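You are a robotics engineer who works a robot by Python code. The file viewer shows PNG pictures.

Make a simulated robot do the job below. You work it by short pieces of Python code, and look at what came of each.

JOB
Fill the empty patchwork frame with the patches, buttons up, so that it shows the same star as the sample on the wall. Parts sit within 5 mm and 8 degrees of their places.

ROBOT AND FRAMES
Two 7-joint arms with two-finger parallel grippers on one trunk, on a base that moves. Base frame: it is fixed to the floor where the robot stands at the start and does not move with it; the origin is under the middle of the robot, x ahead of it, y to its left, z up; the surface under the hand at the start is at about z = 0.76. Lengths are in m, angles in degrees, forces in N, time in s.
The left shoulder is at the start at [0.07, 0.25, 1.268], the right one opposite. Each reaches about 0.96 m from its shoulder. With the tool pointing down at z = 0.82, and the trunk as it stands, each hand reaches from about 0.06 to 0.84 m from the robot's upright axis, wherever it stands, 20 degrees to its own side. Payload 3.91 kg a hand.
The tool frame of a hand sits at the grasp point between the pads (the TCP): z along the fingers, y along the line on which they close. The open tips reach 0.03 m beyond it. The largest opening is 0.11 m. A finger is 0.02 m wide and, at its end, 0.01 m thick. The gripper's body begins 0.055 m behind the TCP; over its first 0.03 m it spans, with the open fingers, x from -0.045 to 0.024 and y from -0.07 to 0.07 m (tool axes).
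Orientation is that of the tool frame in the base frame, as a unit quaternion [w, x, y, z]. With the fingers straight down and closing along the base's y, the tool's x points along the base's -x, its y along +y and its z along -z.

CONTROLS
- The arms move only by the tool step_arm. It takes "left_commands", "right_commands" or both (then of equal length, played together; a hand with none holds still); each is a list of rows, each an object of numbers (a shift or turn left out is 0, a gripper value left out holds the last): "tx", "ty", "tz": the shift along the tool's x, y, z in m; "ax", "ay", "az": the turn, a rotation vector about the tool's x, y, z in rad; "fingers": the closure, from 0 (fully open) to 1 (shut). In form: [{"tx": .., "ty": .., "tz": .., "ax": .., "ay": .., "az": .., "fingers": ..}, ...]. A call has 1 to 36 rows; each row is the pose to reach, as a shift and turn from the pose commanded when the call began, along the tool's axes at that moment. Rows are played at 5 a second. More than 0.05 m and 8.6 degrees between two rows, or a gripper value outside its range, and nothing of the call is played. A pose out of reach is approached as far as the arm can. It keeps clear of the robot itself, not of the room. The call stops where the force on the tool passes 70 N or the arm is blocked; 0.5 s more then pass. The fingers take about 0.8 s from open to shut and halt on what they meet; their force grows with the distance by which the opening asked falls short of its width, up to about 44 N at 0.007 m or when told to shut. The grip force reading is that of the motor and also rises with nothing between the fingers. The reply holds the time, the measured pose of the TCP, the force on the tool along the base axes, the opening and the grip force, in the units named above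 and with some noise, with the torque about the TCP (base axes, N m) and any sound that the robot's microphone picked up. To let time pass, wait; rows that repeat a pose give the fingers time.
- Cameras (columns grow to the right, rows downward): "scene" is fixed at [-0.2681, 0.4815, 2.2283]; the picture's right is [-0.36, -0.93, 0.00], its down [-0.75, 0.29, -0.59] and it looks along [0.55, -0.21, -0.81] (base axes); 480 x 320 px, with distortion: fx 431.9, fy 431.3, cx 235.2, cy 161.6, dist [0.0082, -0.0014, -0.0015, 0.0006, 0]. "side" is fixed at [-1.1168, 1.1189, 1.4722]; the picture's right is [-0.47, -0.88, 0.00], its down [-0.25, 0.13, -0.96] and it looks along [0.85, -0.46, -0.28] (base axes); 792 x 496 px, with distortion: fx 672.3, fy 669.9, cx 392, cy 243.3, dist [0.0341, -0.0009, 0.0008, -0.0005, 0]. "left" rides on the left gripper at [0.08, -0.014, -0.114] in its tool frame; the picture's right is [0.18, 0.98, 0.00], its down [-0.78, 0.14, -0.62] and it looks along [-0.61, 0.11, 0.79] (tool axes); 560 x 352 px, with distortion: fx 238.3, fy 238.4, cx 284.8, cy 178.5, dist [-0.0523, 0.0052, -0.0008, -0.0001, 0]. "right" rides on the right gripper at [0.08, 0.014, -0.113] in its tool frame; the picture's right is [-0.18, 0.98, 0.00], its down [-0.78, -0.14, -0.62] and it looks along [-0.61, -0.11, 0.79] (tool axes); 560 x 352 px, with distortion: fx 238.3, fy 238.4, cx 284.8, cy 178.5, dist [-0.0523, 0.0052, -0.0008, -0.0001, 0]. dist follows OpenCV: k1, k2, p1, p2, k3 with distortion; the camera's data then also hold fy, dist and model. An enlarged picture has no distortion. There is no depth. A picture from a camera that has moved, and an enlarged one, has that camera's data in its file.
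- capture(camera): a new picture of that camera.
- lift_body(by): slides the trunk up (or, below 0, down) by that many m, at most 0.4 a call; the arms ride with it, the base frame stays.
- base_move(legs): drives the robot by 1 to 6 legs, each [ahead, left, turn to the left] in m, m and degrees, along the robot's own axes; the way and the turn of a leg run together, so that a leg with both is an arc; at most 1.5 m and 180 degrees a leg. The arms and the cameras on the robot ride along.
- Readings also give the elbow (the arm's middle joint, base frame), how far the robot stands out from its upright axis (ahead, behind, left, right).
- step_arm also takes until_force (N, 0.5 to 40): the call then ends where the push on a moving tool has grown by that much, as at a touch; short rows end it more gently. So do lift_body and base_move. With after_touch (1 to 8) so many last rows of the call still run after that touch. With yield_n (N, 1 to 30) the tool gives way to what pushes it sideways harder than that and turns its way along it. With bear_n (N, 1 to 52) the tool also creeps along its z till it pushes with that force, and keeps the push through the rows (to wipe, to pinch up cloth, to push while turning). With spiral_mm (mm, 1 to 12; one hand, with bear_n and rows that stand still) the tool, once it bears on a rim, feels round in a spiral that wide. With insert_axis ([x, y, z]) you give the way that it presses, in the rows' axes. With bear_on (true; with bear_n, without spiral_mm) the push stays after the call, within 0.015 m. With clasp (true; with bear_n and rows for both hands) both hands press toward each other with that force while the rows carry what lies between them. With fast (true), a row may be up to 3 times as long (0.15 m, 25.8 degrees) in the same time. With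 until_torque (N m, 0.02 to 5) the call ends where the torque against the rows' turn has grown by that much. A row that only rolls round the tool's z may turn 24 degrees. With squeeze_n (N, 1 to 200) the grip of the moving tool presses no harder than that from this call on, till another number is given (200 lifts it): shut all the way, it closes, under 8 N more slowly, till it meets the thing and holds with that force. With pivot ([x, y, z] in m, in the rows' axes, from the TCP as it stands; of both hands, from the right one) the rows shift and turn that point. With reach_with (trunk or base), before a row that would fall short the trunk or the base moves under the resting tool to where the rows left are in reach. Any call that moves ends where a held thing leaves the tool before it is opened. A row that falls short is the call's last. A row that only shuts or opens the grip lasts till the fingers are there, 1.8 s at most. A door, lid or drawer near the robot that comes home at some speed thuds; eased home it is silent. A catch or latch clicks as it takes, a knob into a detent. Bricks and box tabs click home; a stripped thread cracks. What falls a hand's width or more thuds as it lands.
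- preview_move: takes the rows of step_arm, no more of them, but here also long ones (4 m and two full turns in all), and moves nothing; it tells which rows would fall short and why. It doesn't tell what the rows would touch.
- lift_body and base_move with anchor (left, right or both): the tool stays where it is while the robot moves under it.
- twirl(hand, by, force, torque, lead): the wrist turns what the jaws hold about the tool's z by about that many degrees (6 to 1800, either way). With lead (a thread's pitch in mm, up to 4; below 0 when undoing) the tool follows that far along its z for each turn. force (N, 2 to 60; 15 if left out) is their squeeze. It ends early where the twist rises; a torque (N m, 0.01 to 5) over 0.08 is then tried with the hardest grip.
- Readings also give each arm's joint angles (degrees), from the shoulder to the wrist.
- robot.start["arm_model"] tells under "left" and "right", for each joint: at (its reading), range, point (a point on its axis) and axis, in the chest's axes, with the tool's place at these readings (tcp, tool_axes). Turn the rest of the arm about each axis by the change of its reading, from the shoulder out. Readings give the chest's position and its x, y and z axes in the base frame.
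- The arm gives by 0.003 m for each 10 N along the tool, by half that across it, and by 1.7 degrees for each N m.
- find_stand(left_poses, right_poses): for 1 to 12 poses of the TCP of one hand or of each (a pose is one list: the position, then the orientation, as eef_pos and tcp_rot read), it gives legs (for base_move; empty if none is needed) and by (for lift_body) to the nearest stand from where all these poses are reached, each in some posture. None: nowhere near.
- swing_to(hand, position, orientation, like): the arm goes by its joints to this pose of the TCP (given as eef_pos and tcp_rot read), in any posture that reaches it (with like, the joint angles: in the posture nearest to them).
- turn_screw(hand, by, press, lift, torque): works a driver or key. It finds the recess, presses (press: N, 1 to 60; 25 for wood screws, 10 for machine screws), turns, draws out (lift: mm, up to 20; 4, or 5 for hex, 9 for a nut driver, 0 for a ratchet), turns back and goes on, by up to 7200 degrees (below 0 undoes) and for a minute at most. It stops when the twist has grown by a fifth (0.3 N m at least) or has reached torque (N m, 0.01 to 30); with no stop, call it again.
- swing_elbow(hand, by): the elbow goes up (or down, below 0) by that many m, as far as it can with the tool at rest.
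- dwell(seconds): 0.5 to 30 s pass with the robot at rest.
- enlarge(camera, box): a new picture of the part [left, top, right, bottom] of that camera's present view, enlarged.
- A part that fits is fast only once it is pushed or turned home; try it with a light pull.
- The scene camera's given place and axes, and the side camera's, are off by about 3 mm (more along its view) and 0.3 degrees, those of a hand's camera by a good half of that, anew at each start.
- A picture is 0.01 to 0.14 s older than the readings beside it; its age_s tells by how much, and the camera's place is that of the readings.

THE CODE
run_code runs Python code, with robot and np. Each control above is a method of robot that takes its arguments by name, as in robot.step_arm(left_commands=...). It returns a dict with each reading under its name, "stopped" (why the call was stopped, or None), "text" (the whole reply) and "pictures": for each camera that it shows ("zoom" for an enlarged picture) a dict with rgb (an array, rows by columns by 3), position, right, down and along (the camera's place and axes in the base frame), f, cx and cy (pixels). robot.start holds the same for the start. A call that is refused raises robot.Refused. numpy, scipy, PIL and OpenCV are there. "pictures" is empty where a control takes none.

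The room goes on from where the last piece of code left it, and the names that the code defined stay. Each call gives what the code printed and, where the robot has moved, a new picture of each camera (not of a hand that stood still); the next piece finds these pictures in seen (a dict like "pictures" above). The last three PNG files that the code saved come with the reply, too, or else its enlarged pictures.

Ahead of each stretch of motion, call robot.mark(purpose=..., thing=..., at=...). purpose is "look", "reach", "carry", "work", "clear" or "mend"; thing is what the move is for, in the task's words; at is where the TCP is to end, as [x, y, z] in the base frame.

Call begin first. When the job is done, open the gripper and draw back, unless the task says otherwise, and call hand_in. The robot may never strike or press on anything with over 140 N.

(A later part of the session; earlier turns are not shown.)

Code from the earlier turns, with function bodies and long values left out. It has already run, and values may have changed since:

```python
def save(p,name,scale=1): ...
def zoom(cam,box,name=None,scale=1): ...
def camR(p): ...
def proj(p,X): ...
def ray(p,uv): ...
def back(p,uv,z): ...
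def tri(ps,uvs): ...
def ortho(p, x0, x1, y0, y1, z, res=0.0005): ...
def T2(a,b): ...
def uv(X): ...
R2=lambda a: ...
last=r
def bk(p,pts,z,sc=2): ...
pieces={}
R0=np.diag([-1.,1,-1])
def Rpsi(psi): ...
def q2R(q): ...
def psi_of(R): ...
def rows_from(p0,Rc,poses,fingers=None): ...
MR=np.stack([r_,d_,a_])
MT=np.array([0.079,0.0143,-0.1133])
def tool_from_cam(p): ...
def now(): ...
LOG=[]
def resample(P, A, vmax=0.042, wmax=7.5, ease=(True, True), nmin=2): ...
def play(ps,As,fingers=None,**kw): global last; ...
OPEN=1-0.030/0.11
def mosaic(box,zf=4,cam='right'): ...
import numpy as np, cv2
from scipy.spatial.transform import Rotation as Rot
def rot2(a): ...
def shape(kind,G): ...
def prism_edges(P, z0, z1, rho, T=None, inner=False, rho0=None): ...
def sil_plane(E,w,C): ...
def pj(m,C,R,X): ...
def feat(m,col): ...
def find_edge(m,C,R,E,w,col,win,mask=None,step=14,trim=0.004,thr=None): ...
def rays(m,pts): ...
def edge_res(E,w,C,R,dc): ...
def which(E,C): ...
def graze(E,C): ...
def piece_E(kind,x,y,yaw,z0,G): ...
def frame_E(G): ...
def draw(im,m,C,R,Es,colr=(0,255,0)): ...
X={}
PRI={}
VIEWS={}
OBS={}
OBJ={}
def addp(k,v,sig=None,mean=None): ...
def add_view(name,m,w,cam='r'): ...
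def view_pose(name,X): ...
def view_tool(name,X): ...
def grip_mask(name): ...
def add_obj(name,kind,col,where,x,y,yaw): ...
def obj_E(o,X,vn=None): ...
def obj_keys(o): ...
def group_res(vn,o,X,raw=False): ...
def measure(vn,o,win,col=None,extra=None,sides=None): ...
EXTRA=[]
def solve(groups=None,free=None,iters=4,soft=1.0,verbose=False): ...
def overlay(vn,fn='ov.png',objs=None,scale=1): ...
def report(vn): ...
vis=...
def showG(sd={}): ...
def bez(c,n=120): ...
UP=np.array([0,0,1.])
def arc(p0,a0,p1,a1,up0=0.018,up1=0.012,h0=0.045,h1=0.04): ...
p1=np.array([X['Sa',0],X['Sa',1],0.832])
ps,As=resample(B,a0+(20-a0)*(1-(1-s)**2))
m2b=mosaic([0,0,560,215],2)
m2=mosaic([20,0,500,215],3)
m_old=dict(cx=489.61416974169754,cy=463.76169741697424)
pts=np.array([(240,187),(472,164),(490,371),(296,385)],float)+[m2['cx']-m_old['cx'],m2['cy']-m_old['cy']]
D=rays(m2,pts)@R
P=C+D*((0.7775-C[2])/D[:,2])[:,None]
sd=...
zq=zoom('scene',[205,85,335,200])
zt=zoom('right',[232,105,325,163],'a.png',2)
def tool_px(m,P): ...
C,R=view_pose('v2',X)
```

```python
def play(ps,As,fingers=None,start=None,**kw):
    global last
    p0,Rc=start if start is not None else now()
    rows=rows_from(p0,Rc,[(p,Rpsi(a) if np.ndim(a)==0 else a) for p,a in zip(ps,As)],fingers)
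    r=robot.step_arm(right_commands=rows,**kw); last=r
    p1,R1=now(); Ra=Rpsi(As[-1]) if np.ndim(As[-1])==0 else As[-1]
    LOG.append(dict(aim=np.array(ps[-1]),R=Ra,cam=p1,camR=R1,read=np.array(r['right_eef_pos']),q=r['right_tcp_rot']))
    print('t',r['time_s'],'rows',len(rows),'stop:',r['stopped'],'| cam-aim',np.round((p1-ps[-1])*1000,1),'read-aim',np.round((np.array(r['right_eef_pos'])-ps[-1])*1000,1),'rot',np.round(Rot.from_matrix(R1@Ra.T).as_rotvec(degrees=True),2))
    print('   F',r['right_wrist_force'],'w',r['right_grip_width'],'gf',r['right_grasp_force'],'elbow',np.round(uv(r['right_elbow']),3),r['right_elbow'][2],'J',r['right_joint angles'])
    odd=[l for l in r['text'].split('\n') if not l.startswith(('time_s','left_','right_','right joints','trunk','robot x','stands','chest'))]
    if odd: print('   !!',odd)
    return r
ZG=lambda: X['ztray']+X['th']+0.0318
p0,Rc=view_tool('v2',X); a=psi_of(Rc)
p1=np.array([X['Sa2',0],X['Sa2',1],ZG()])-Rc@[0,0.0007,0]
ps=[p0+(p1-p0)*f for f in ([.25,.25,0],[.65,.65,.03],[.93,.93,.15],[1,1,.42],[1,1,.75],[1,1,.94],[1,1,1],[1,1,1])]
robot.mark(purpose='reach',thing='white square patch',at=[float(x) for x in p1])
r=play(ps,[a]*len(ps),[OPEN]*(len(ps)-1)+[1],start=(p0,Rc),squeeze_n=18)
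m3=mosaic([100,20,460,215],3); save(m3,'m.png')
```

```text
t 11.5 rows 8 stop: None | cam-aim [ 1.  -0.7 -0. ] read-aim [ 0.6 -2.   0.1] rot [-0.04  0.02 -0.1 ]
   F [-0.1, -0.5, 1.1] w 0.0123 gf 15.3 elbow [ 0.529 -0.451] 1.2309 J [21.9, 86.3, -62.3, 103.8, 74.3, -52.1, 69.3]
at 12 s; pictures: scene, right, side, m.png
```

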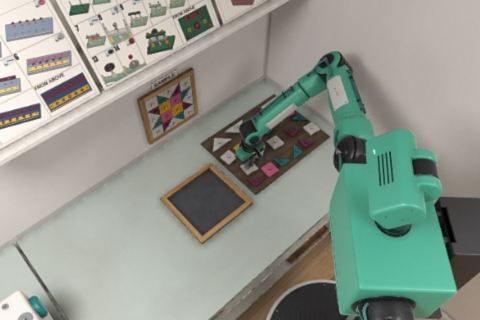

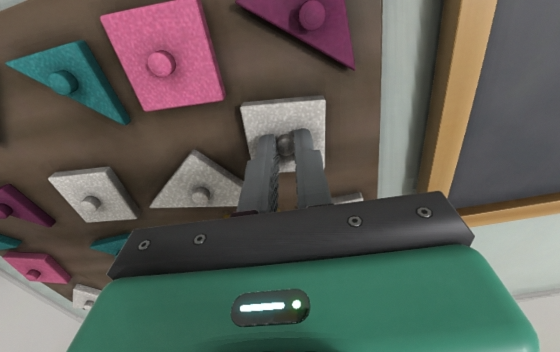

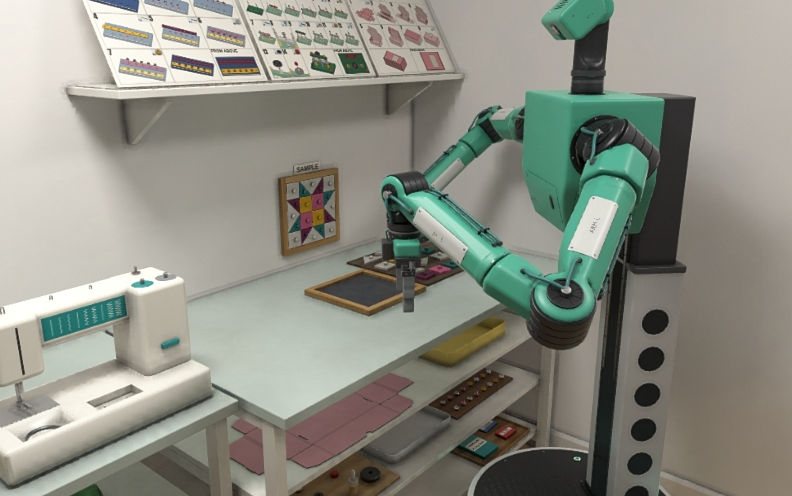

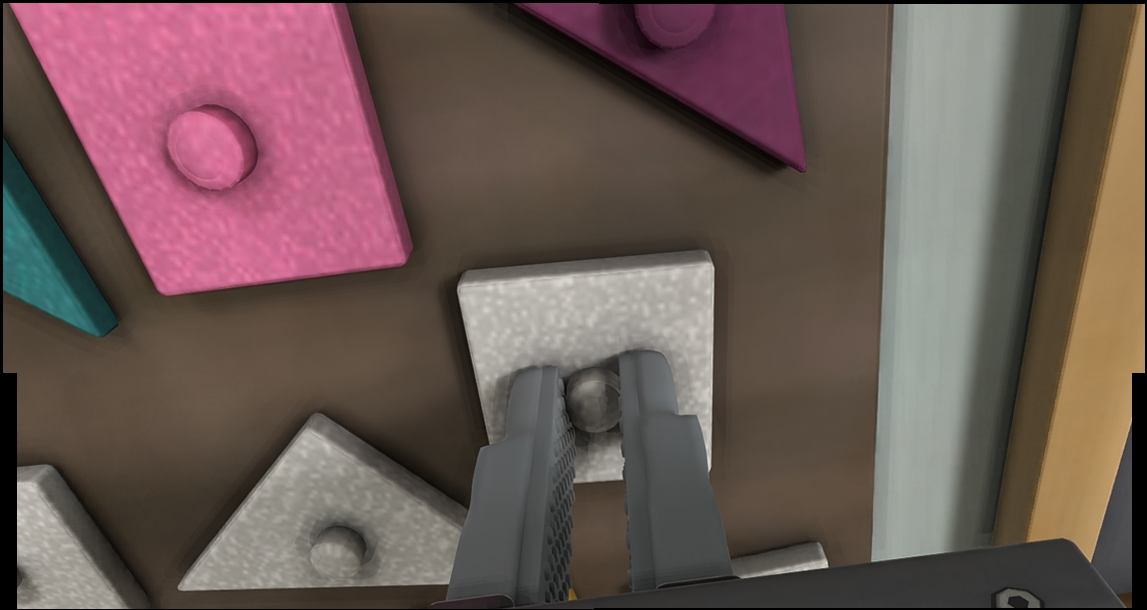

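```python
def grip_mask(name):
    v=VIEWS[name]; m=v['m']
    if 'mask' in v: return v['mask']
    H,W=m['rgb'].shape[:2]; M=np.ones((H,W),np.uint8); w=v['w']/2
    boxes=[(-0.045,0.0245,-0.076,0.076,-0.075,-0.054)]
    for s in (1,-1):
        o=0.0007
        boxes+=[(-0.011,0.0095,o+s*(w-0.0008),o+s*(w+0.0118),0.0,0.0305),(-0.012,0.011,o+s*(w-0.0008),o+s*(w+0.0165),-0.055,0.008),(-0.015,0.015,o+s*(w-0.0008),o+s*(w+0.022),-0.055,-0.045)]
    for b in boxes:
        P=np.array([[x,y,z] for x in b[:2] for y in b[2:4] for z in b[4:]]); c=(P-MT)@MR.T; c[:,2]=np.maximum(c[:,2],0.01)
        q=np.c_[m['f']*c[:,0]/c[:,2]+m['cx'],m['f']*c[:,1]/c[:,2]+m['cy']]
        cv2.fillConvexPoly(M,cv2.convexHull(q.astype(np.int32)),0)
    v['mask']=M>0; return v['mask']
def align(vn,objs,freeobjs=(),sched=((12,12,None),(6,4,None),(3,1,'rgb'),(2.5,1,'rgb')),extra={}):
    for win,soft,col in sched:
        for o in objs: measure(vn,o,win,col,extra.get(o))
        sd=solve([(vn,o) for o in objs],free=lambda k:isinstance(k,tuple) and (k[0]==vn or k[0] in freeobjs),soft=soft,iters=3)
    return sd
add_view('v3',m3,0.0123); add_obj('Sa3','S','white','tray',X['Sa2',0],X['Sa2',1],X['Sa2',2])
align('v3',['frame','Sa3','K1','WB','P3','T3'],['Sa3'])
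sd=solve(verbose=True); showG(sd); report('v3')
pt,Rt=view_tool('v3',X); Ru=Rt@R0
print('tool',pt,'aim',p1,Rot.from_matrix(Rt@Rpsi(a).T).as_rotvec(degrees=True))
print('in hand',1000*Ru.T@(np.array([X['Sa3',0],X['Sa3',1],X['ztray']])-pt),X['Sa3',2]-psi_of(Rt),'slide',[round(X['Sa3',i]-X['Sa2',i],4) for i in range(3)])
overlay('v3','ov.png',objs=['Sa3'])
```

```text
rms 0.19 n 1041
ztab=760.74(1.73) ztray=768.24(1.67) th=8.64(0.32) zfl=767.64(1.69) zrim=777.76(1.67) Fin=110.69(0.41) Fout=129.85(0.46) rho=1.07(0.26) rhoF=0.97(0.30) sS=54.04(0.23) sT=53.27(0.28) sB=76.30(0.38) fx=591.95(1.51) fy=286.30(1.61) fyaw=21.74(0.14)
mount [-0.08 -0.38 -0.38  0.06  0.02  0.03] [1.19 1.35 1.36 0.08 0.1  0.11]
   frame [(7, 'b', 19, 0.04, 0.01)]
   Sa3 [(1, 't', 7, 0.02, 0.01), (2, 'b', 15, 0.0, 0.0), (3, 't', 7, 0.03, 0.0)]
   K1 [(0, 't', 15, -0.01, 0.01), (1, 'b', 16, -0.02, 0.0), (3, 't', 21, -0.01, 0.03)]
   WB [(1, 't', 13, 0.01, 0.01), (2, 'b', 9, 0.03, 0.03)]
   P3 [(1, 't', 21, 0.01, 0.01), (2, 't', 10, 0.01, 0.01)]
   T3 [(1, 't', 5, -0.01, 0.01), (2, 'b', 13, -0.02, 0.01)]
tool [0.6809 0.0702 0.8089] aim [0.6804 0.0706 0.8089] [-0.0428  0.0349 -0.0665]
in hand [ -0.0203   0.5883 -40.6176] -5.143204003553604 slide [np.float64(0.0001), np.float64(-0.0002), np.float64(0.1225)]
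at 12 s; pictures: ov.png
```

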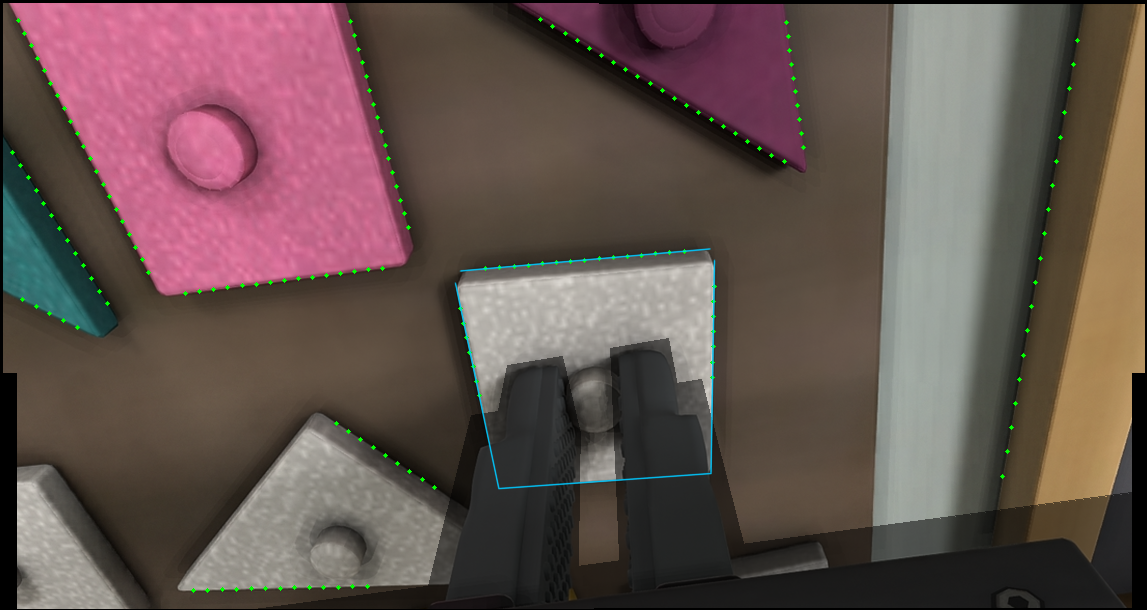

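```python
lib3=r'''
PLACED=[]; ONTRAY={n:n for n in pieces}
def poly_of(o):
    return shape(OBJ[o]['kind'],X)@rot2(X[o,2]).T+[X[o,0],X[o,1]]
def halfspaces(P,z0,z1,T=None):
    e=np.roll(P,-1,0)-P; n=np.c_[e[:,1],-e[:,0]]/np.linalg.norm(e,axis=1,keepdims=True)
    N=np.r_[np.c_[n,np.zeros(len(n))],[[0,0,1],[0,0,-1]]]; d=np.r_[(n*P).sum(1),z1,-z0]
    if T is not None: N=N@T[0].T; d=d+N@T[1]
    return N,d
OCT=0.0073*np.c_[np.cos(np.arange(8)*np.pi/4),np.sin(np.arange(8)*np.pi/4)]
def hand_T(o,vn):
    p,Rt=view_tool(vn,X); Ru=Rt@R0
    Rp=Rot.from_rotvec([X[o,4],X[o,5],0]).as_matrix()@Rot.from_euler('z',X[o,2],degrees=True).as_matrix()
    return Ru@Rp,p+Ru@[X[o,0],X[o,1],X[o,3]]
def solids(vn):
    S=[]
    for o in VIEWS[vn].get('present',[]):
        d=OBJ[o]
        if d['where']=='hand': S.append((o,'held',halfspaces(shape(d['kind'],X),0,X['th'],hand_T(o,vn)))); continue
        z=X['ztray'] if d['where']=='tray' else X['zfl']
        S.append((o,'body',halfspaces(poly_of(o),z,z+X['th']))); S.append((o,'btn',halfspaces(OCT+[X[o,0],X[o,1]],z+X['th'],z+X['th']+0.008)))
    for k in range(4):
        P=np.array([[X['Fout'],-X['Fout']],[X['Fout'],X['Fout']],[X['Fin'],X['Fout']],[X['Fin'],-X['Fout']]])@rot2(X['fyaw']+90*k).T+[X['fx'],X['fy']]
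        S.append(('frame','body',halfspaces(P,X['ztab'],X['zrim'])))
    return S
def hits(Q,C,N,d,mg):
    a=Q@N.T-d-mg; b=(C-Q)@N.T
    with np.errstate(divide='ignore',invalid='ignore'): t=-a/b
    lo=np.where(b<0,t,-np.inf).max(1); hi=np.where(b>0,t,np.inf).min(1)
    return np.maximum(lo,0)<np.minimum(hi,1)
def measure(vn,o,win,col=None,extra=None,sides=None):
    v=VIEWS[vn]; m=v['m']; C,R=view_pose(vn,X); Es=obj_E(o,X,vn); L=[]
    c=col or ('wood' if o=='frame' else OBJ[o]['col']); mask=grip_mask(vn); S=solids(vn)
    for i,E in enumerate(Es):
        if sides is not None and i not in sides: continue
        w=which(E,C); gz=graze(E,C)
        if 0<gz<0.10 and c=='rgb': continue
        pts=find_edge(m,C,R,E,w,c,win,mask,step=14 if o!='frame' else 24)
        if len(pts)<2: continue
        A,B,rho,mm=sil_plane(E,w,C); D=rays(m,pts)@R; e=(B-A)/np.linalg.norm(B-A); vv=A-C; vv=vv-e*(vv@e)
        Q=C+D*((vv@vv)/(D@vv))[:,None]; Q=A+rho*mm+e*((Q-A)@e)[:,None]; ok=np.ones(len(Q),bool)
        for oo,part,(N,d) in S:
            if oo==o and part!='btn': continue
            if part=='held': ok&=~hits(Q,C,N,d,0.0008+win*0.0002)
            elif part=='btn': ok&=~hits(Q,C,N,d,0.0008)
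            elif w=='b': ok&=~hits(Q,C,N,d,0.0012)
            else: ok&=~hits(Q+(C-Q)*(0.003/(C[2]-Q[:,2]))[:,None],C,N,d,0)
        pts=pts[ok]
        if len(pts)>=2:
            dist=np.linalg.norm(Q[ok].mean(0)-C)
            L.append((i,w,pts,rays(m,pts),max(0.1,0.05*len(pts)**.5)*max(1,dist/m['f']/0.0002)*(1.6 if w=='b' else 1)))
    if L: OBS[vn,o]=L
    else: OBS.pop((vn,o),None)
NV=[3]
def new_view(present,box=(0,0,560,215),zf=3):
    NV[0]+=1; vn='v%d'%NV[0]; add_view(vn,mosaic(box,zf),last['right_grip_width']); VIEWS[vn]['present']=list(present); return vn
def make_held(name,o,vn):
    pt,Rt=view_tool(vn,X); Ru=Rt@R0; h='h'+name
    t=Ru.T@(np.array([X[o,0],X[o,1],X['ztray']])-pt); Rr=Ru.T@Rot.from_euler('z',X[o,2],degrees=True).as_matrix()
    yaw=np.degrees(np.arctan2(Rr[1,0],Rr[0,0])); tv=Rot.from_matrix(Rr@Rot.from_euler('z',-yaw,degrees=True).as_matrix()).as_rotvec()
    OBJ[h]=dict(OBJ[o],where='hand')
    for i,(v,s) in enumerate([(t[0],0.001),(t[1],0.001),(yaw,2),(t[2],0.0002),(tv[0],np.radians(0.4)),(tv[1],np.radians(0.4))]): addp((h,i),v,s)
    print('in hand mm',np.round(t*1000,2),'yaw',round(yaw,2),'tilt',np.round(np.degrees(tv[:2]),2)); return h
def F2W(ab): return rot2(X['fyaw'])@np.asarray(ab,float)+[X['fx'],X['fy']]
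def W2F(xy): return (np.asarray(xy,float)-[X['fx'],X['fy']])@rot2(X['fyaw'])
def wrap(a,per=360): return (a+per/2)%per-per/2
def tool_for(h,xy,z,yaw):
    # tool pose that puts the held patch level at xy, bottom z, yaw
    Rp=Rot.from_rotvec([X[h,4],X[h,5],0]).as_matrix()@Rot.from_euler('z',X[h,2],degrees=True).as_matrix()
    Ru=Rot.from_euler('z',yaw,degrees=True).as_matrix()@Rp.T
    return np.r_[xy,z]-Ru@[X[h,0],X[h,1],X[h,3]],Ru@R0
def short(vn):
    bad=[]; n=0
    for (v,o),L in OBS.items():
        if v==vn:
            for l,r in zip(L,group_res(v,o,X,True)):
                n+=1
                if np.median(abs(r))>0.15: bad.append((o,l[0],l[1],len(r),round(float(np.median(r)),2)))
    print('  ',vn,'edges',n,'off:',bad,'| view',np.round([X[vn,i]*(1000 if i<3 else 57.3) for i in range(6)],2))
'''
open('lib3.py','w').write(lib3); exec(lib3)
ONTRAY.pop('Sa')
held=make_held('Sa','Sa3','v3')
GW=0.0007
def corner_t(sa,sb): cc=X['Fin']-GW-X['sS']/2; return np.array([sa*cc,sb*cc])
HOV=0.0145
def carry(h,vn,ab,relyaw,entry,thing):
    p0,Rc=view_tool(vn,X); a0=psi_of(Rc)
    p1,R1=tool_for(h,F2W(ab+entry),X['zfl']+HOV,X['fyaw']+relyaw); a1=a0+wrap(psi_of(R1)-a0)
    ps,As=arc(p0,a0,p1,a1,up0=0.016,up1=0.012,h0=0.035,h1=0.035)
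    robot.mark(purpose='carry',thing=thing,at=[float(p1[0]),float(p1[1]),float(p1[2]-HOV)])
    print('psi',round(a0,1),'->',round(a1,1))
    return play(ps,As,None,start=(p0,Rc))
job=dict(ab=corner_t(1,1),rel=0,entry=np.array([-0.0012,-0.0012]))
r=carry(held,'v3',job['ab'],job['rel'],job['entry'],'white square patch')
vn=new_view([held]); overlay(vn,'ov.png',objs=['frame',held])
```

```text
in hand mm [ -0.02   0.59 -40.62] yaw -5.14 tilt [ 0.03 -0.05]
psi 19.9 -> 26.9
t 14.6 rows 13 stop: None | cam-aim [-1.5 -0.3  1.2] read-aim [-1.8  0.8  0.4] rot [-0.02 -0.4  -0.04]
   F [-0.8, -0.4, 0.0] w 0.0119 gf 17.9 elbow [ 0.581 -0.209] 1.0877 J [50.5, 44.4, -61.7, 72.2, 64.1, -80.4, 63.4]
at 15 s; pictures: scene, right, side, ov.png
```

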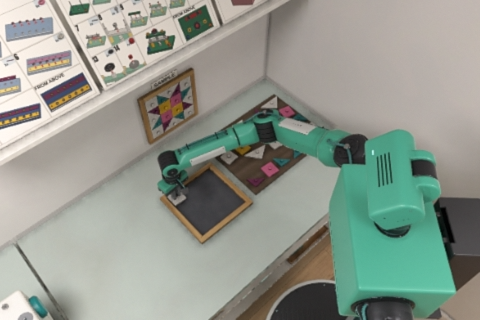

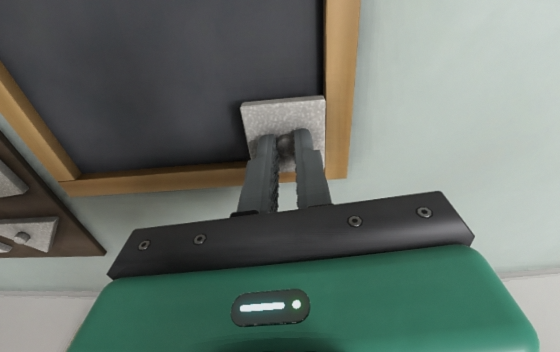

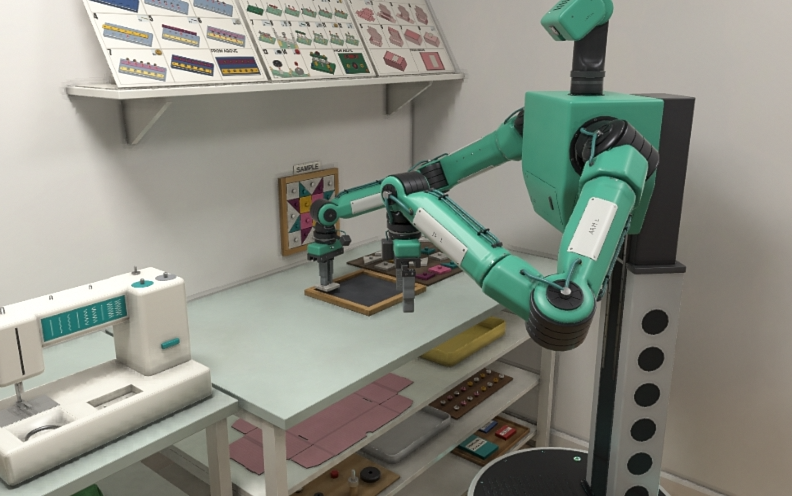

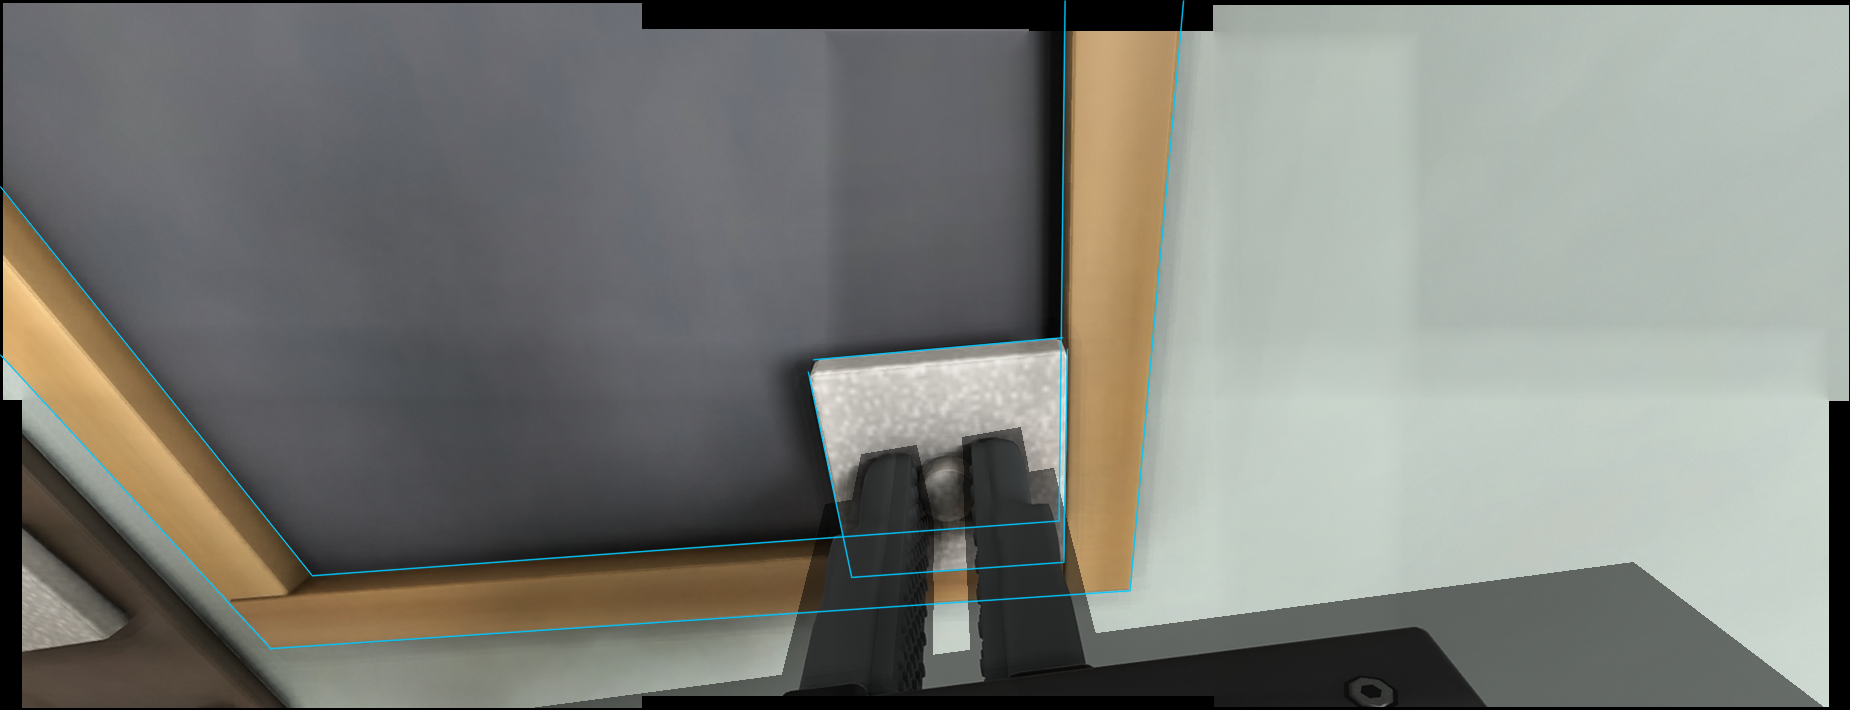

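```python
def hover_fit(vn,h,others=(),free=()):
    align(vn,['frame']+list(others),free,sched=((12,12,None),(6,4,None),(3,1,'rgb')))
    sd=align(vn,['frame',h]+list(others),[h]+list(free),sched=((3,1,'rgb'),(2.5,1,'rgb')))
    return sd
def held_state(vn,h):
    Rw,t=hand_T(h,vn); return W2F(t[:2]),t[2]-X['zfl'],wrap(np.degrees(np.arctan2(Rw[1,0],Rw[0,0]))-X['fyaw']),np.degrees(Rw[:2,2])
hover_fit(vn,held); sd=solve(verbose=True); showG(sd); report(vn); short(vn)
print([round(X[held,i]-PRI[held,i][0],5) for i in range(6)])
job['ab']=corner_t(1,1); print(held_state(vn,held),job)
overlay(vn,'ov.png')
```

```text
rms 0.18 n 1177
ztab=760.86(0.69) ztray=768.23(0.56) th=8.65(0.31) zfl=767.69(0.66) zrim=777.58(0.68) Fin=110.60(0.26) Fout=129.88(0.31) rho=1.07(0.26) rhoF=0.96(0.30) sS=54.03(0.18) sT=53.26(0.23) sB=76.28(0.31) fx=591.85(0.90) fy=286.26(0.90) fyaw=21.77(0.11)
mount [-0.03 -0.44 -0.28  0.06  0.03  0.03] [0.75 0.7  0.62 0.07 0.08 0.1 ]
   frame [(0, 'b', 20, 0.04, 0.01), (1, 'b', 12, 0.03, 0.02), (3, 'b', 18, -0.04, 0.01), (4, 't', 21, 0.02, 0.02), (5, 't', 21, 0.01, 0.02), (7, 't', 15, -0.01, 0.04)]
   hSa [(1, 't', 7, 0.0, 0.02), (2, 'b', 15, 0.0, 0.0), (3, 't', 7, 0.0, 0.01)]
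   v4 edges 9 off: [] | view [ 0.05  0.08 -0.05 -0.01 -0.02 -0.06]
[np.float64(-3e-05), np.float64(1e-05), np.float64(0.02702), np.float64(0.0), np.float64(-0.00018), np.float64(-0.00023)]
(array([0.0808, 0.0819]), np.float64(0.01559847034333628), np.float64(-0.09191508875383647), array([-0.4661, -0.013 ])) {'ab': array([0.0829, 0.0829]), 'rel': 0, 'entry': array([-0.0012, -0.0012])}
at 15 s; pictures: ov.png
```

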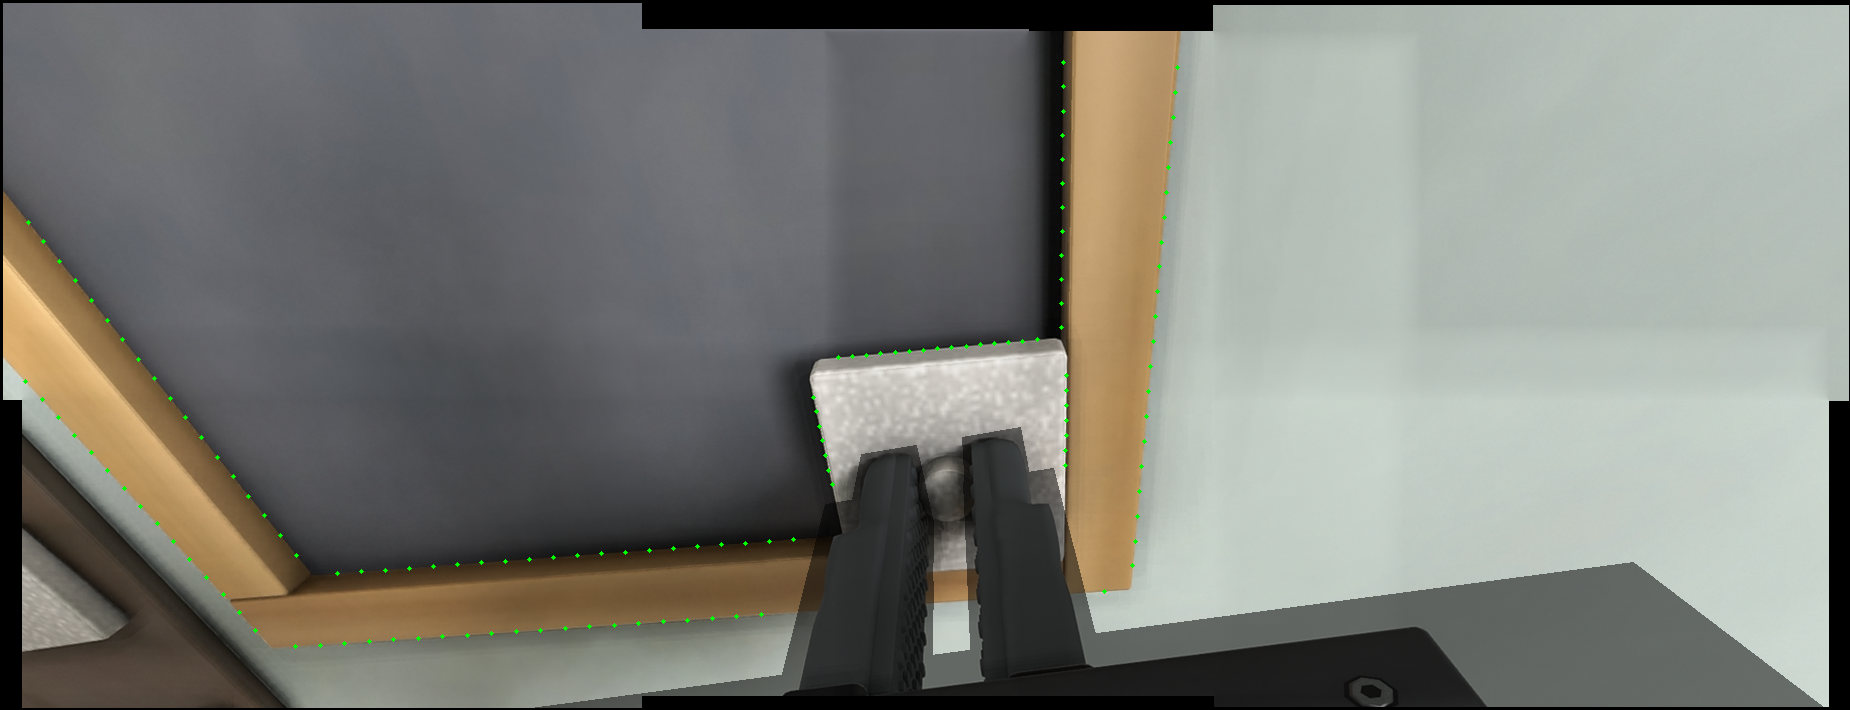

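```python
def lower(h,vn,job,thing,press=0.0004):
    p0,Rc=view_tool(vn,X); ps=[];Rs=[]
    for z,e in [(0.0120,1),(0.0085,1),(0.005,0.7),(0.002,0.25),(0.0005,0),(-press,0)]:
        p,R=tool_for(h,F2W(job['ab']+e*job['entry']),X['zfl']+z,X['fyaw']+job['rel']); ps.append(p);Rs.append(R)
    robot.mark(purpose='carry',thing=thing,at=[float(x) for x in ps[-1]])
    return play(ps,Rs,None,start=(p0,Rc),until_force=6)
r=lower(held,vn,job,'white square patch')
vn=new_view([held]); hover_fit(vn,held); short(vn); print(held_state(vn,held),job); print([round(X[held,i]-PRI[held,i][0],5) for i in range(6)])
overlay(vn,'ov.png')
```

```text
t 15.9 rows 6 stop: None | cam-aim [ 0.6 -0.3  1. ] read-aim [1.3 0.4 0.8] rot [ 0.11 -0.04  0.21]
   F [-0.3, 1.2, 2.4] w 0.0119 gf 16.9 elbow [ 0.579 -0.204] 1.0804 J [49.9, 43.3, -61.7, 69.6, 64.1, -78.9, 61.6]
   v5 edges 9 off: [] | view [-0.34  0.37  0.37 -0.03 -0.02  0.06]
(array([0.0833, 0.0829]), np.float64(0.000958005090520464), np.float64(0.18103565079604778), array([-0.0991, -0.1268])) {'ab': array([0.0829, 0.0829]), 'rel': 0, 'entry': array([-0.0012, -0.0012])}
[np.float64(4e-05), np.float64(-3e-05), np.float64(-0.06563), np.float64(-6e-05), np.float64(0.0002), np.float64(-0.00109)]
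at 16 s; pictures: scene, right, side, ov.png
```

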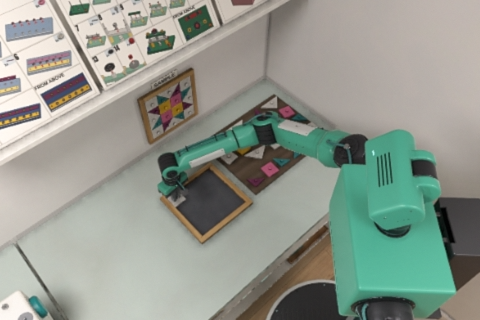

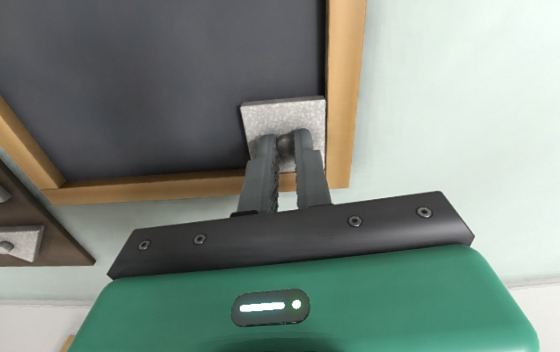

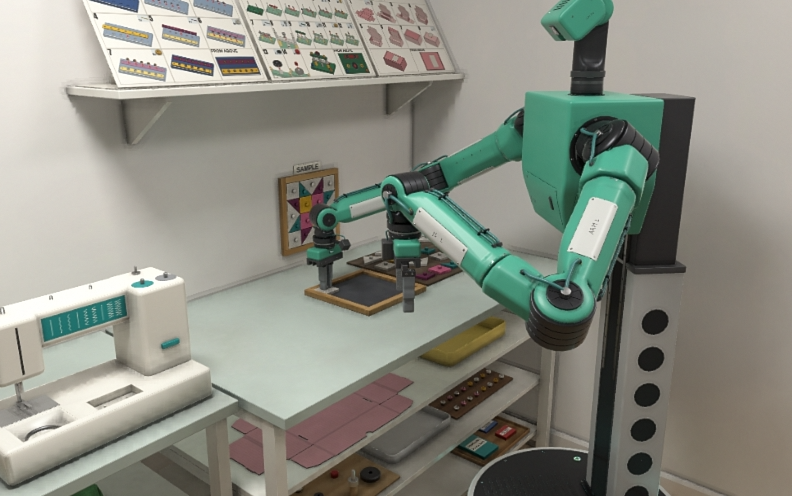

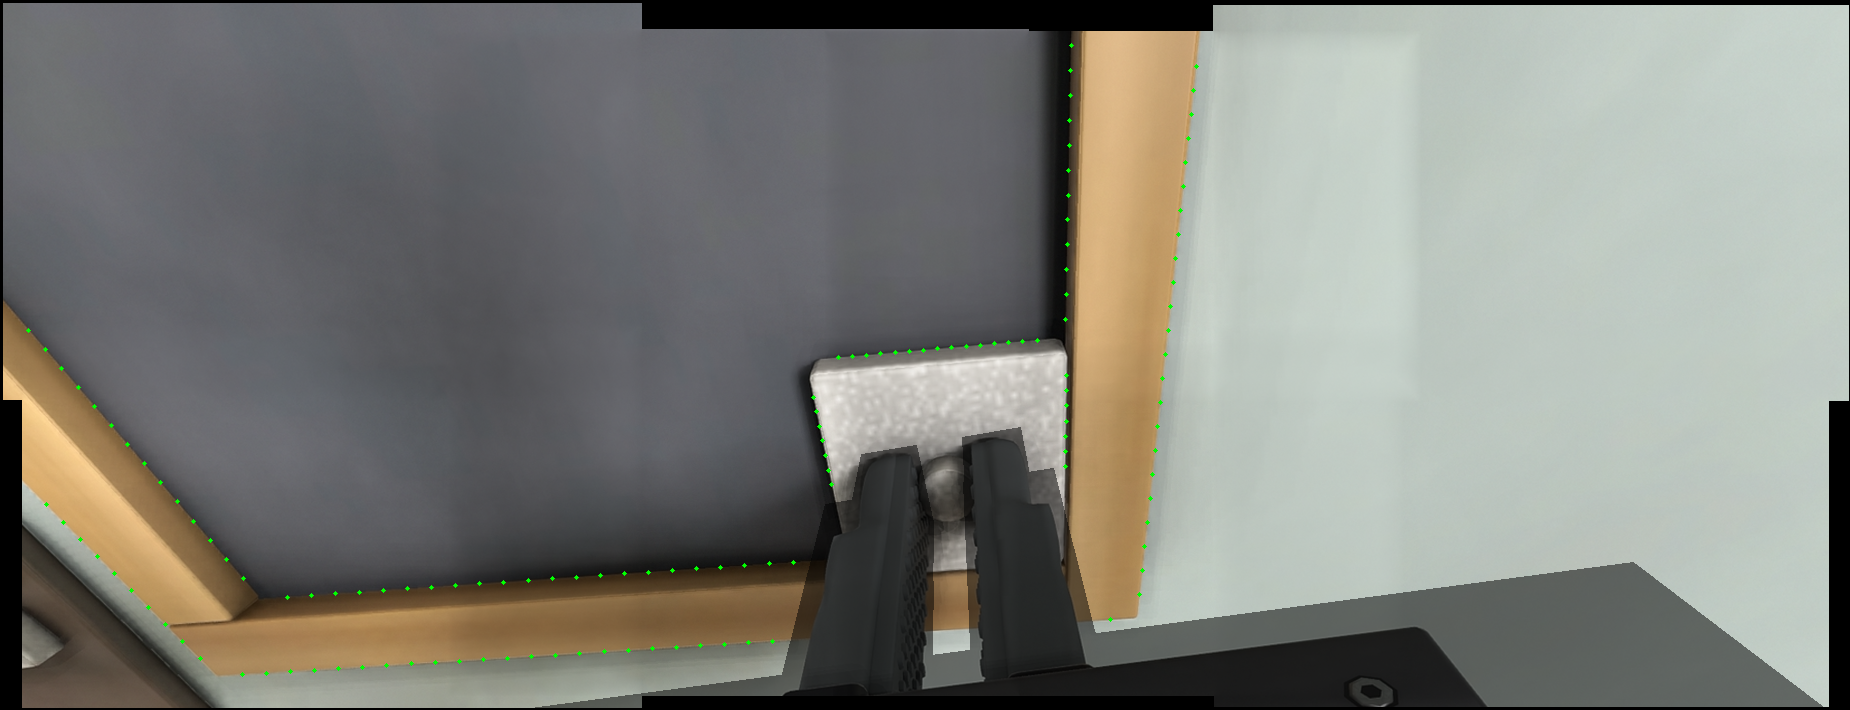

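```python
lib4=r'''
REFINED={'K1','WB','P3','T3','Sc','Sb','Y1','Y2','T1'}
def set_placed(name,h,vn):
    Rw,t=hand_T(h,vn); o='p'+name
    add_obj(o,OBJ[h]['kind'],OBJ[h]['col'],'frame',t[0],t[1],np.degrees(np.arctan2(Rw[1,0],Rw[0,0])))
    if (vn,h) in OBS: OBS[vn,o]=OBS.pop((vn,h))
    PLACED.append(o); pin([o]); return o
def pin(os_):
    for o in os_:
        for i in range(3): PRI[o,i]=(X[o,i],0.0003 if i<2 else 0.4)
def release(vn,thing,rise=0.018):
    p0,Rc=view_tool(vn,X)
    robot.mark(purpose='clear',thing=thing,at=[float(x) for x in p0+rise*UP])
    ps=[p0,p0+0.006*UP,p0+rise*UP]
    play(ps,[Rc]*3,[OPEN]*3,start=(p0,Rc)); return ps[-1],Rc
THING=lambda n: OBJ[n]['col']+' '+{'S':'square','T':'small triangle','B':'large triangle'}[OBJ[n]['kind']]+' patch'
def reach(name,psi,start):
    p0,Rc=start; a0=psi_of(Rc); o=ONTRAY[name]
    p1=np.array([X[o,0],X[o,1],ZG()+0.021])-Rpsi(psi)@[0,0.0006,0]
    ps,As=arc(p0,a0,p1,psi,up0=0.004,up1=0.006,h0=0.035,h1=0.035)
    robot.mark(purpose='reach',thing=THING(name),at=[float(p1[0]),float(p1[1]),float(ZG())])
    return play(ps,As,OPEN,start=start)
def nedges(vn,o): return [len(l[2]) for l in OBS.get((vn,o),[])]
def tray_fit(vn,name,tag):
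    o0=ONTRAY[name]; o=name+tag; add_obj(o,OBJ[o0]['kind'],OBJ[o0]['col'],'tray',X[o0,0],X[o0,1],X[o0,2]); ONTRAY[name]=o
    for i in range(3): PRI[o,i]=(X[o,i],0.003 if i<2 else 3)
    VIEWS[vn]['present']=list(ONTRAY.values())+PLACED
    objs=list(ONTRAY.values()); loose=[o]+[v for k,v in ONTRAY.items() if k not in REFINED]
    for v in loose[1:]:
        if v!=o:
            for i in range(3): PRI[v,i]=(X[v,i],0.003 if i<2 else 3)
    sd=align(vn,objs,loose,sched=((14,12,None),(10,6,None),(6,4,None),(3,1,'rgb'),(2.5,1,'rgb')))
    for k,v in ONTRAY.items():
        if k not in REFINED and sum(n>=4 for n in nedges(vn,v))>=3: REFINED.add(k)
    short(vn); print('  ',o,'edges',nedges(vn,o),'moved mm',np.round([(X[o,i]-X[o0,i])*(1000 if i<2 else 1) for i in range(3)],2))
    res=np.concatenate(group_res(vn,o,X,True)) if (vn,o) in OBS else np.array([9.])
    return len(nedges(vn,o))>=2 and sum(nedges(vn,o))>=14 and np.percentile(abs(res),80)<0.2
def grasp(name,vn):
    o=ONTRAY[name]; p0,Rc=view_tool(vn,X); R1=Rpsi(psi_of(Rc))
    p1=np.array([X[o,0],X[o,1],ZG()])-R1@[0,0.0006,0]
    ps=[p0+(p1-p0)*f for f in ([.6,.6,.22],[1,1,.6],[1,1,.9],[1,1,1],[1,1,1])]
    robot.mark(purpose='reach',thing=THING(name),at=[float(x) for x in p1])
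    return play(ps,[R1]*5,[OPEN]*4+[1],start=(p0,Rc),squeeze_n=18)
'''
open('lib4.py','w').write(lib4); exec(lib4)
o=set_placed('Sa',held,vn); 
for i in range(3): PRI[o,i]=(X[o,i],0.003 if i<2 else 3)
EXTRA.append((lambda h=held,v=vn: np.array([(hand_T(h,v)[1][2]-X['zfl'])/0.0002]),['zfl',(held,3)]+[(vn,i) for i in range(6)]))
sd=solve(verbose=True); showG(sd); pin([o]); print(W2F([X[o,0],X[o,1]]),X[o,2]-X['fyaw'])
st=release(vn,'white square patch')
r=reach('Sb',24,st)
vn=new_view([],(40,0,520,215)); ok=tray_fit(vn,'Sb','h'); print(ok); overlay(vn,'ov.png')
```

```text
rms 0.18 n 1311
ztab=761.24(0.61) ztray=768.54(0.49) th=8.82(0.29) zfl=768.33(0.47) zrim=778.19(0.51) Fin=110.48(0.22) Fout=129.73(0.27) rho=1.22(0.24) rhoF=0.98(0.29) sS=54.16(0.15) sT=53.38(0.21) sB=76.48(0.28) fx=591.72(0.81) fy=286.02(0.80) fyaw=21.75(0.11)
mount [ 0.06 -0.26 -0.74  0.07  0.07  0.05] [0.72 0.66 0.55 0.07 0.08 0.09]
[0.0836 0.0828] 0.1594897048549626
t 17.6 rows 3 stop: None | cam-aim [ 0.9 -0.9 -1.9] read-aim [ 1.6 -1.1 -0.8] rot [0.12 0.02 0.05]
   F [1.0, -0.1, 1.1] w 0.03 gf 0.2 elbow [ 0.581 -0.207] 1.0864 J [50.5, 44.3, -61.1, 71.5, 64.4, -80.6, 62.1]
t 20.8 rows 11 stop: None | cam-aim [ 1.1 -0.9 -0.7] read-aim [ 1.7 -1.  -0.7] rot [0.07 0.31 0.01]
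   F [0.3, -0.7, 0.1] w 0.03 gf 0.1 elbow [ 0.538 -0.422] 1.1884 J [30.5, 78.7, -57.8, 88.1, 80.3, -63.1, 51.6]
   v6 edges 20 off: [] | view [-0.08  0.43 -0.61 -0.02  0.03  0.07]
   Sbh edges [8, 7, 13, 6] moved mm [-0.09  0.02  0.02]
True
at 21 s; pictures: scene, right, side, ov.png
```

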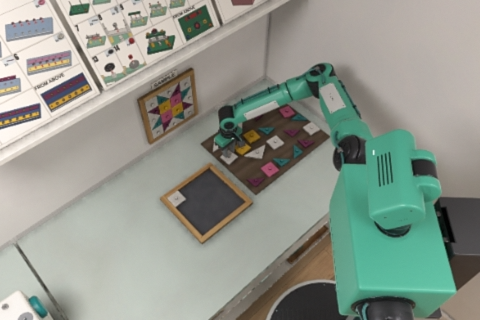

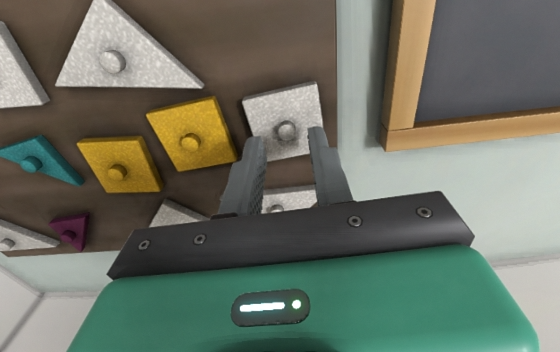

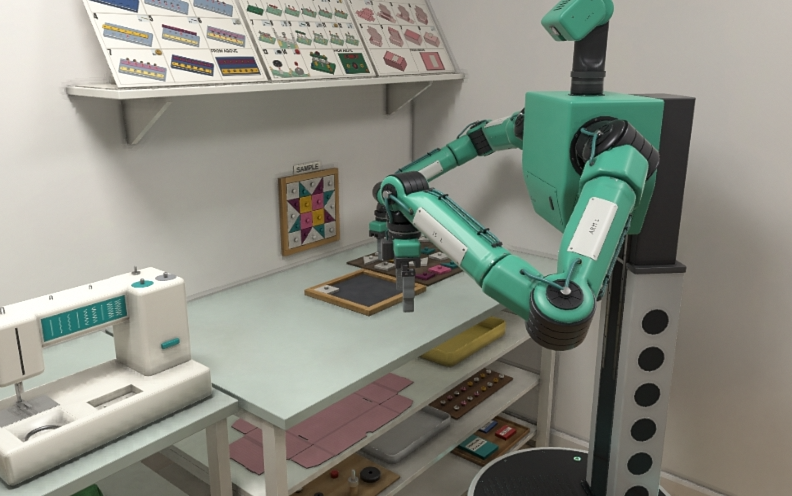

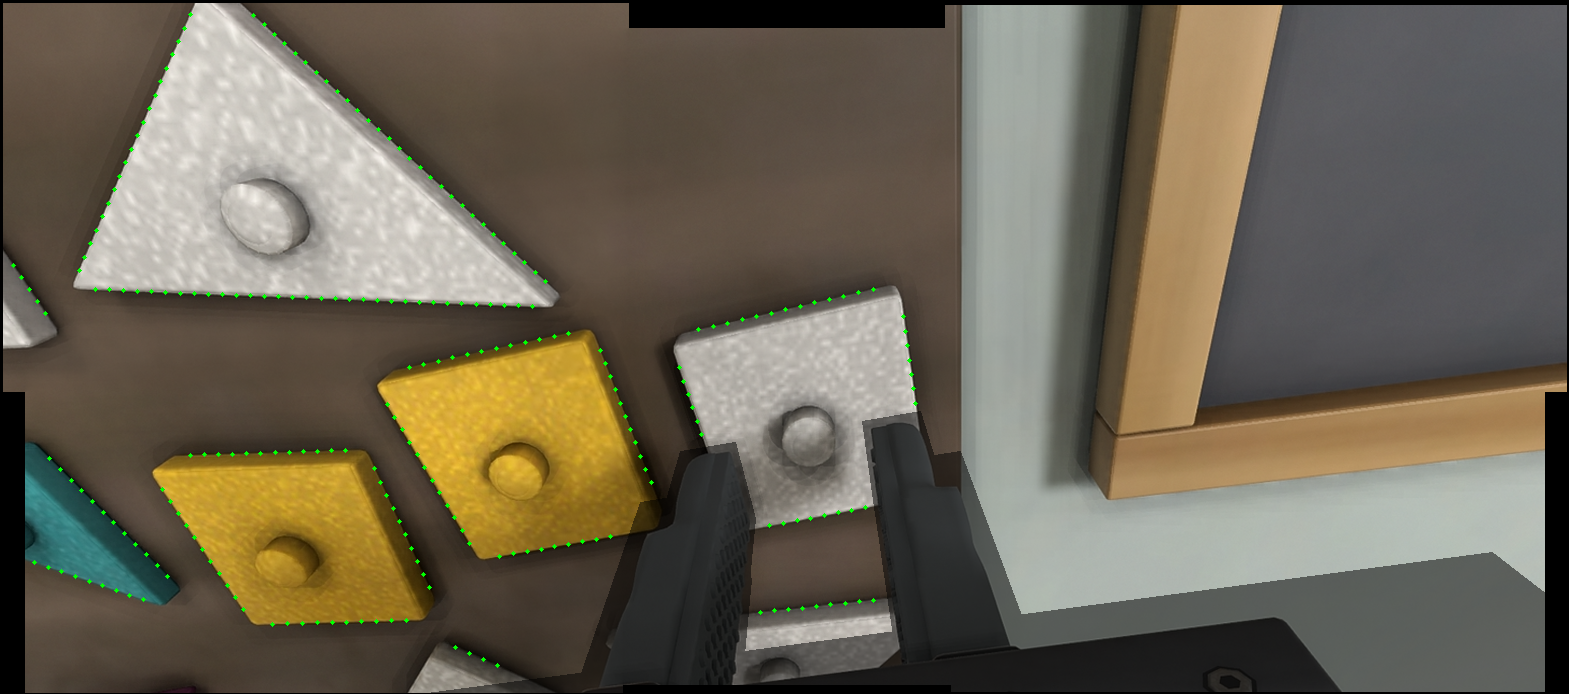

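```python
for win,col in [(5,None),(2.5,'rgb')]: measure(vn,'frame',win,col)
short(vn)
def take(name,vn):
    r=grasp(name,vn)
    assert 0.0105<r['right_grip_width']<0.0145, 'grip width'
    vg=new_view([],(100,0,460,215)); ok=tray_fit(vg,name,'g')
    o=ONTRAY.pop(name); h=make_held(name,o,vg); return vg,h,ok
vg,held,ok=take('Sb',vn); print(ok); assert ok
job=dict(ab=corner_t(1,-1),rel=0,entry=np.array([-0.0012,0.0012]))
r=carry(held,vg,job['ab'],job['rel'],job['entry'],THING('Sb'))
vn=new_view([held]+PLACED); hover_fit(vn,held,PLACED,PLACED); short(vn); print(held_state(vn,held),job); report(vn)
overlay(vn,'ov.png')
```

```text
v6 edges 24 off: [('frame', 0, 'b', 14, -0.21), ('frame', 4, 't', 17, 0.33)] | view [-0.08  0.43 -0.61 -0.02  0.03  0.07]
t 23.2 rows 5 stop: None | cam-aim [ 0.6 -0.8  0.2] read-aim [-0.9  0.2 -1.8] rot [0.03 0.08 0.03]
   F [-0.3, 0.1, 1.1] w 0.0115 gf 15.7 elbow [ 0.541 -0.414] 1.1805 J [29.5, 76.8, -58.2, 86.3, 79.1, -61.7, 51.5]
   v7 edges 12 off: [] | view [-0.16  1.05 -1.16 -0.01  0.04  0.01]
   Sbg edges [12, 15, 6] moved mm [ 0.26  0.15 -0.01]
in hand mm [ -0.1    0.55 -39.65] yaw 2.47 tilt [-0.06 -0.1 ]
True
psi 24.1 -> 19.3
t 25.3 rows 8 stop: None | cam-aim [-1.5  2.   1.1] read-aim [-3.3  2.1 -0.7] rot [-0.04 -0.09 -0.23]
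   F [0.3, 0.0, -1.3] w 0.0115 gf 15.6 elbow [ 0.563 -0.347] 1.1277 J [38.4, 64.5, -58.0, 86.9, 70.2, -73.1, 67.4]
   v8 edges 11 off: [('pSa', 3, 'b', 14, 0.19)] | view [-0.28  0.18 -1.05 -0.06  0.01  0.03]
(array([ 0.0807, -0.079 ]), np.float64(0.014565208676990071), np.float64(-0.1790057717581135), array([-0.2122,  0.1148])) {'ab': array([ 0.0827, -0.0827]), 'rel': 0, 'entry': array([-0.0012,  0.0012])}
   frame [(0, 'b', 17, 0.01, 0.01), (3, 'b', 14, 0.06, 0.0), (4, 't', 30, 0.01, 0.01), (7, 't', 26, 0.01, 0.01)]
   pSa [(0, 't', 15, -0.07, 0.01), (1, 't', 10, 0.11, 0.03), (2, 'b', 18, -0.12, 0.03), (3, 'b', 14, 0.19, 0.04)]
   hSb [(1, 't', 12, -0.0, 0.01), (2, 'b', 15, 0.0, 0.0), (3, 't', 6, -0.0, 0.01)]
at 25 s; pictures: scene, right, side, ov.png
```

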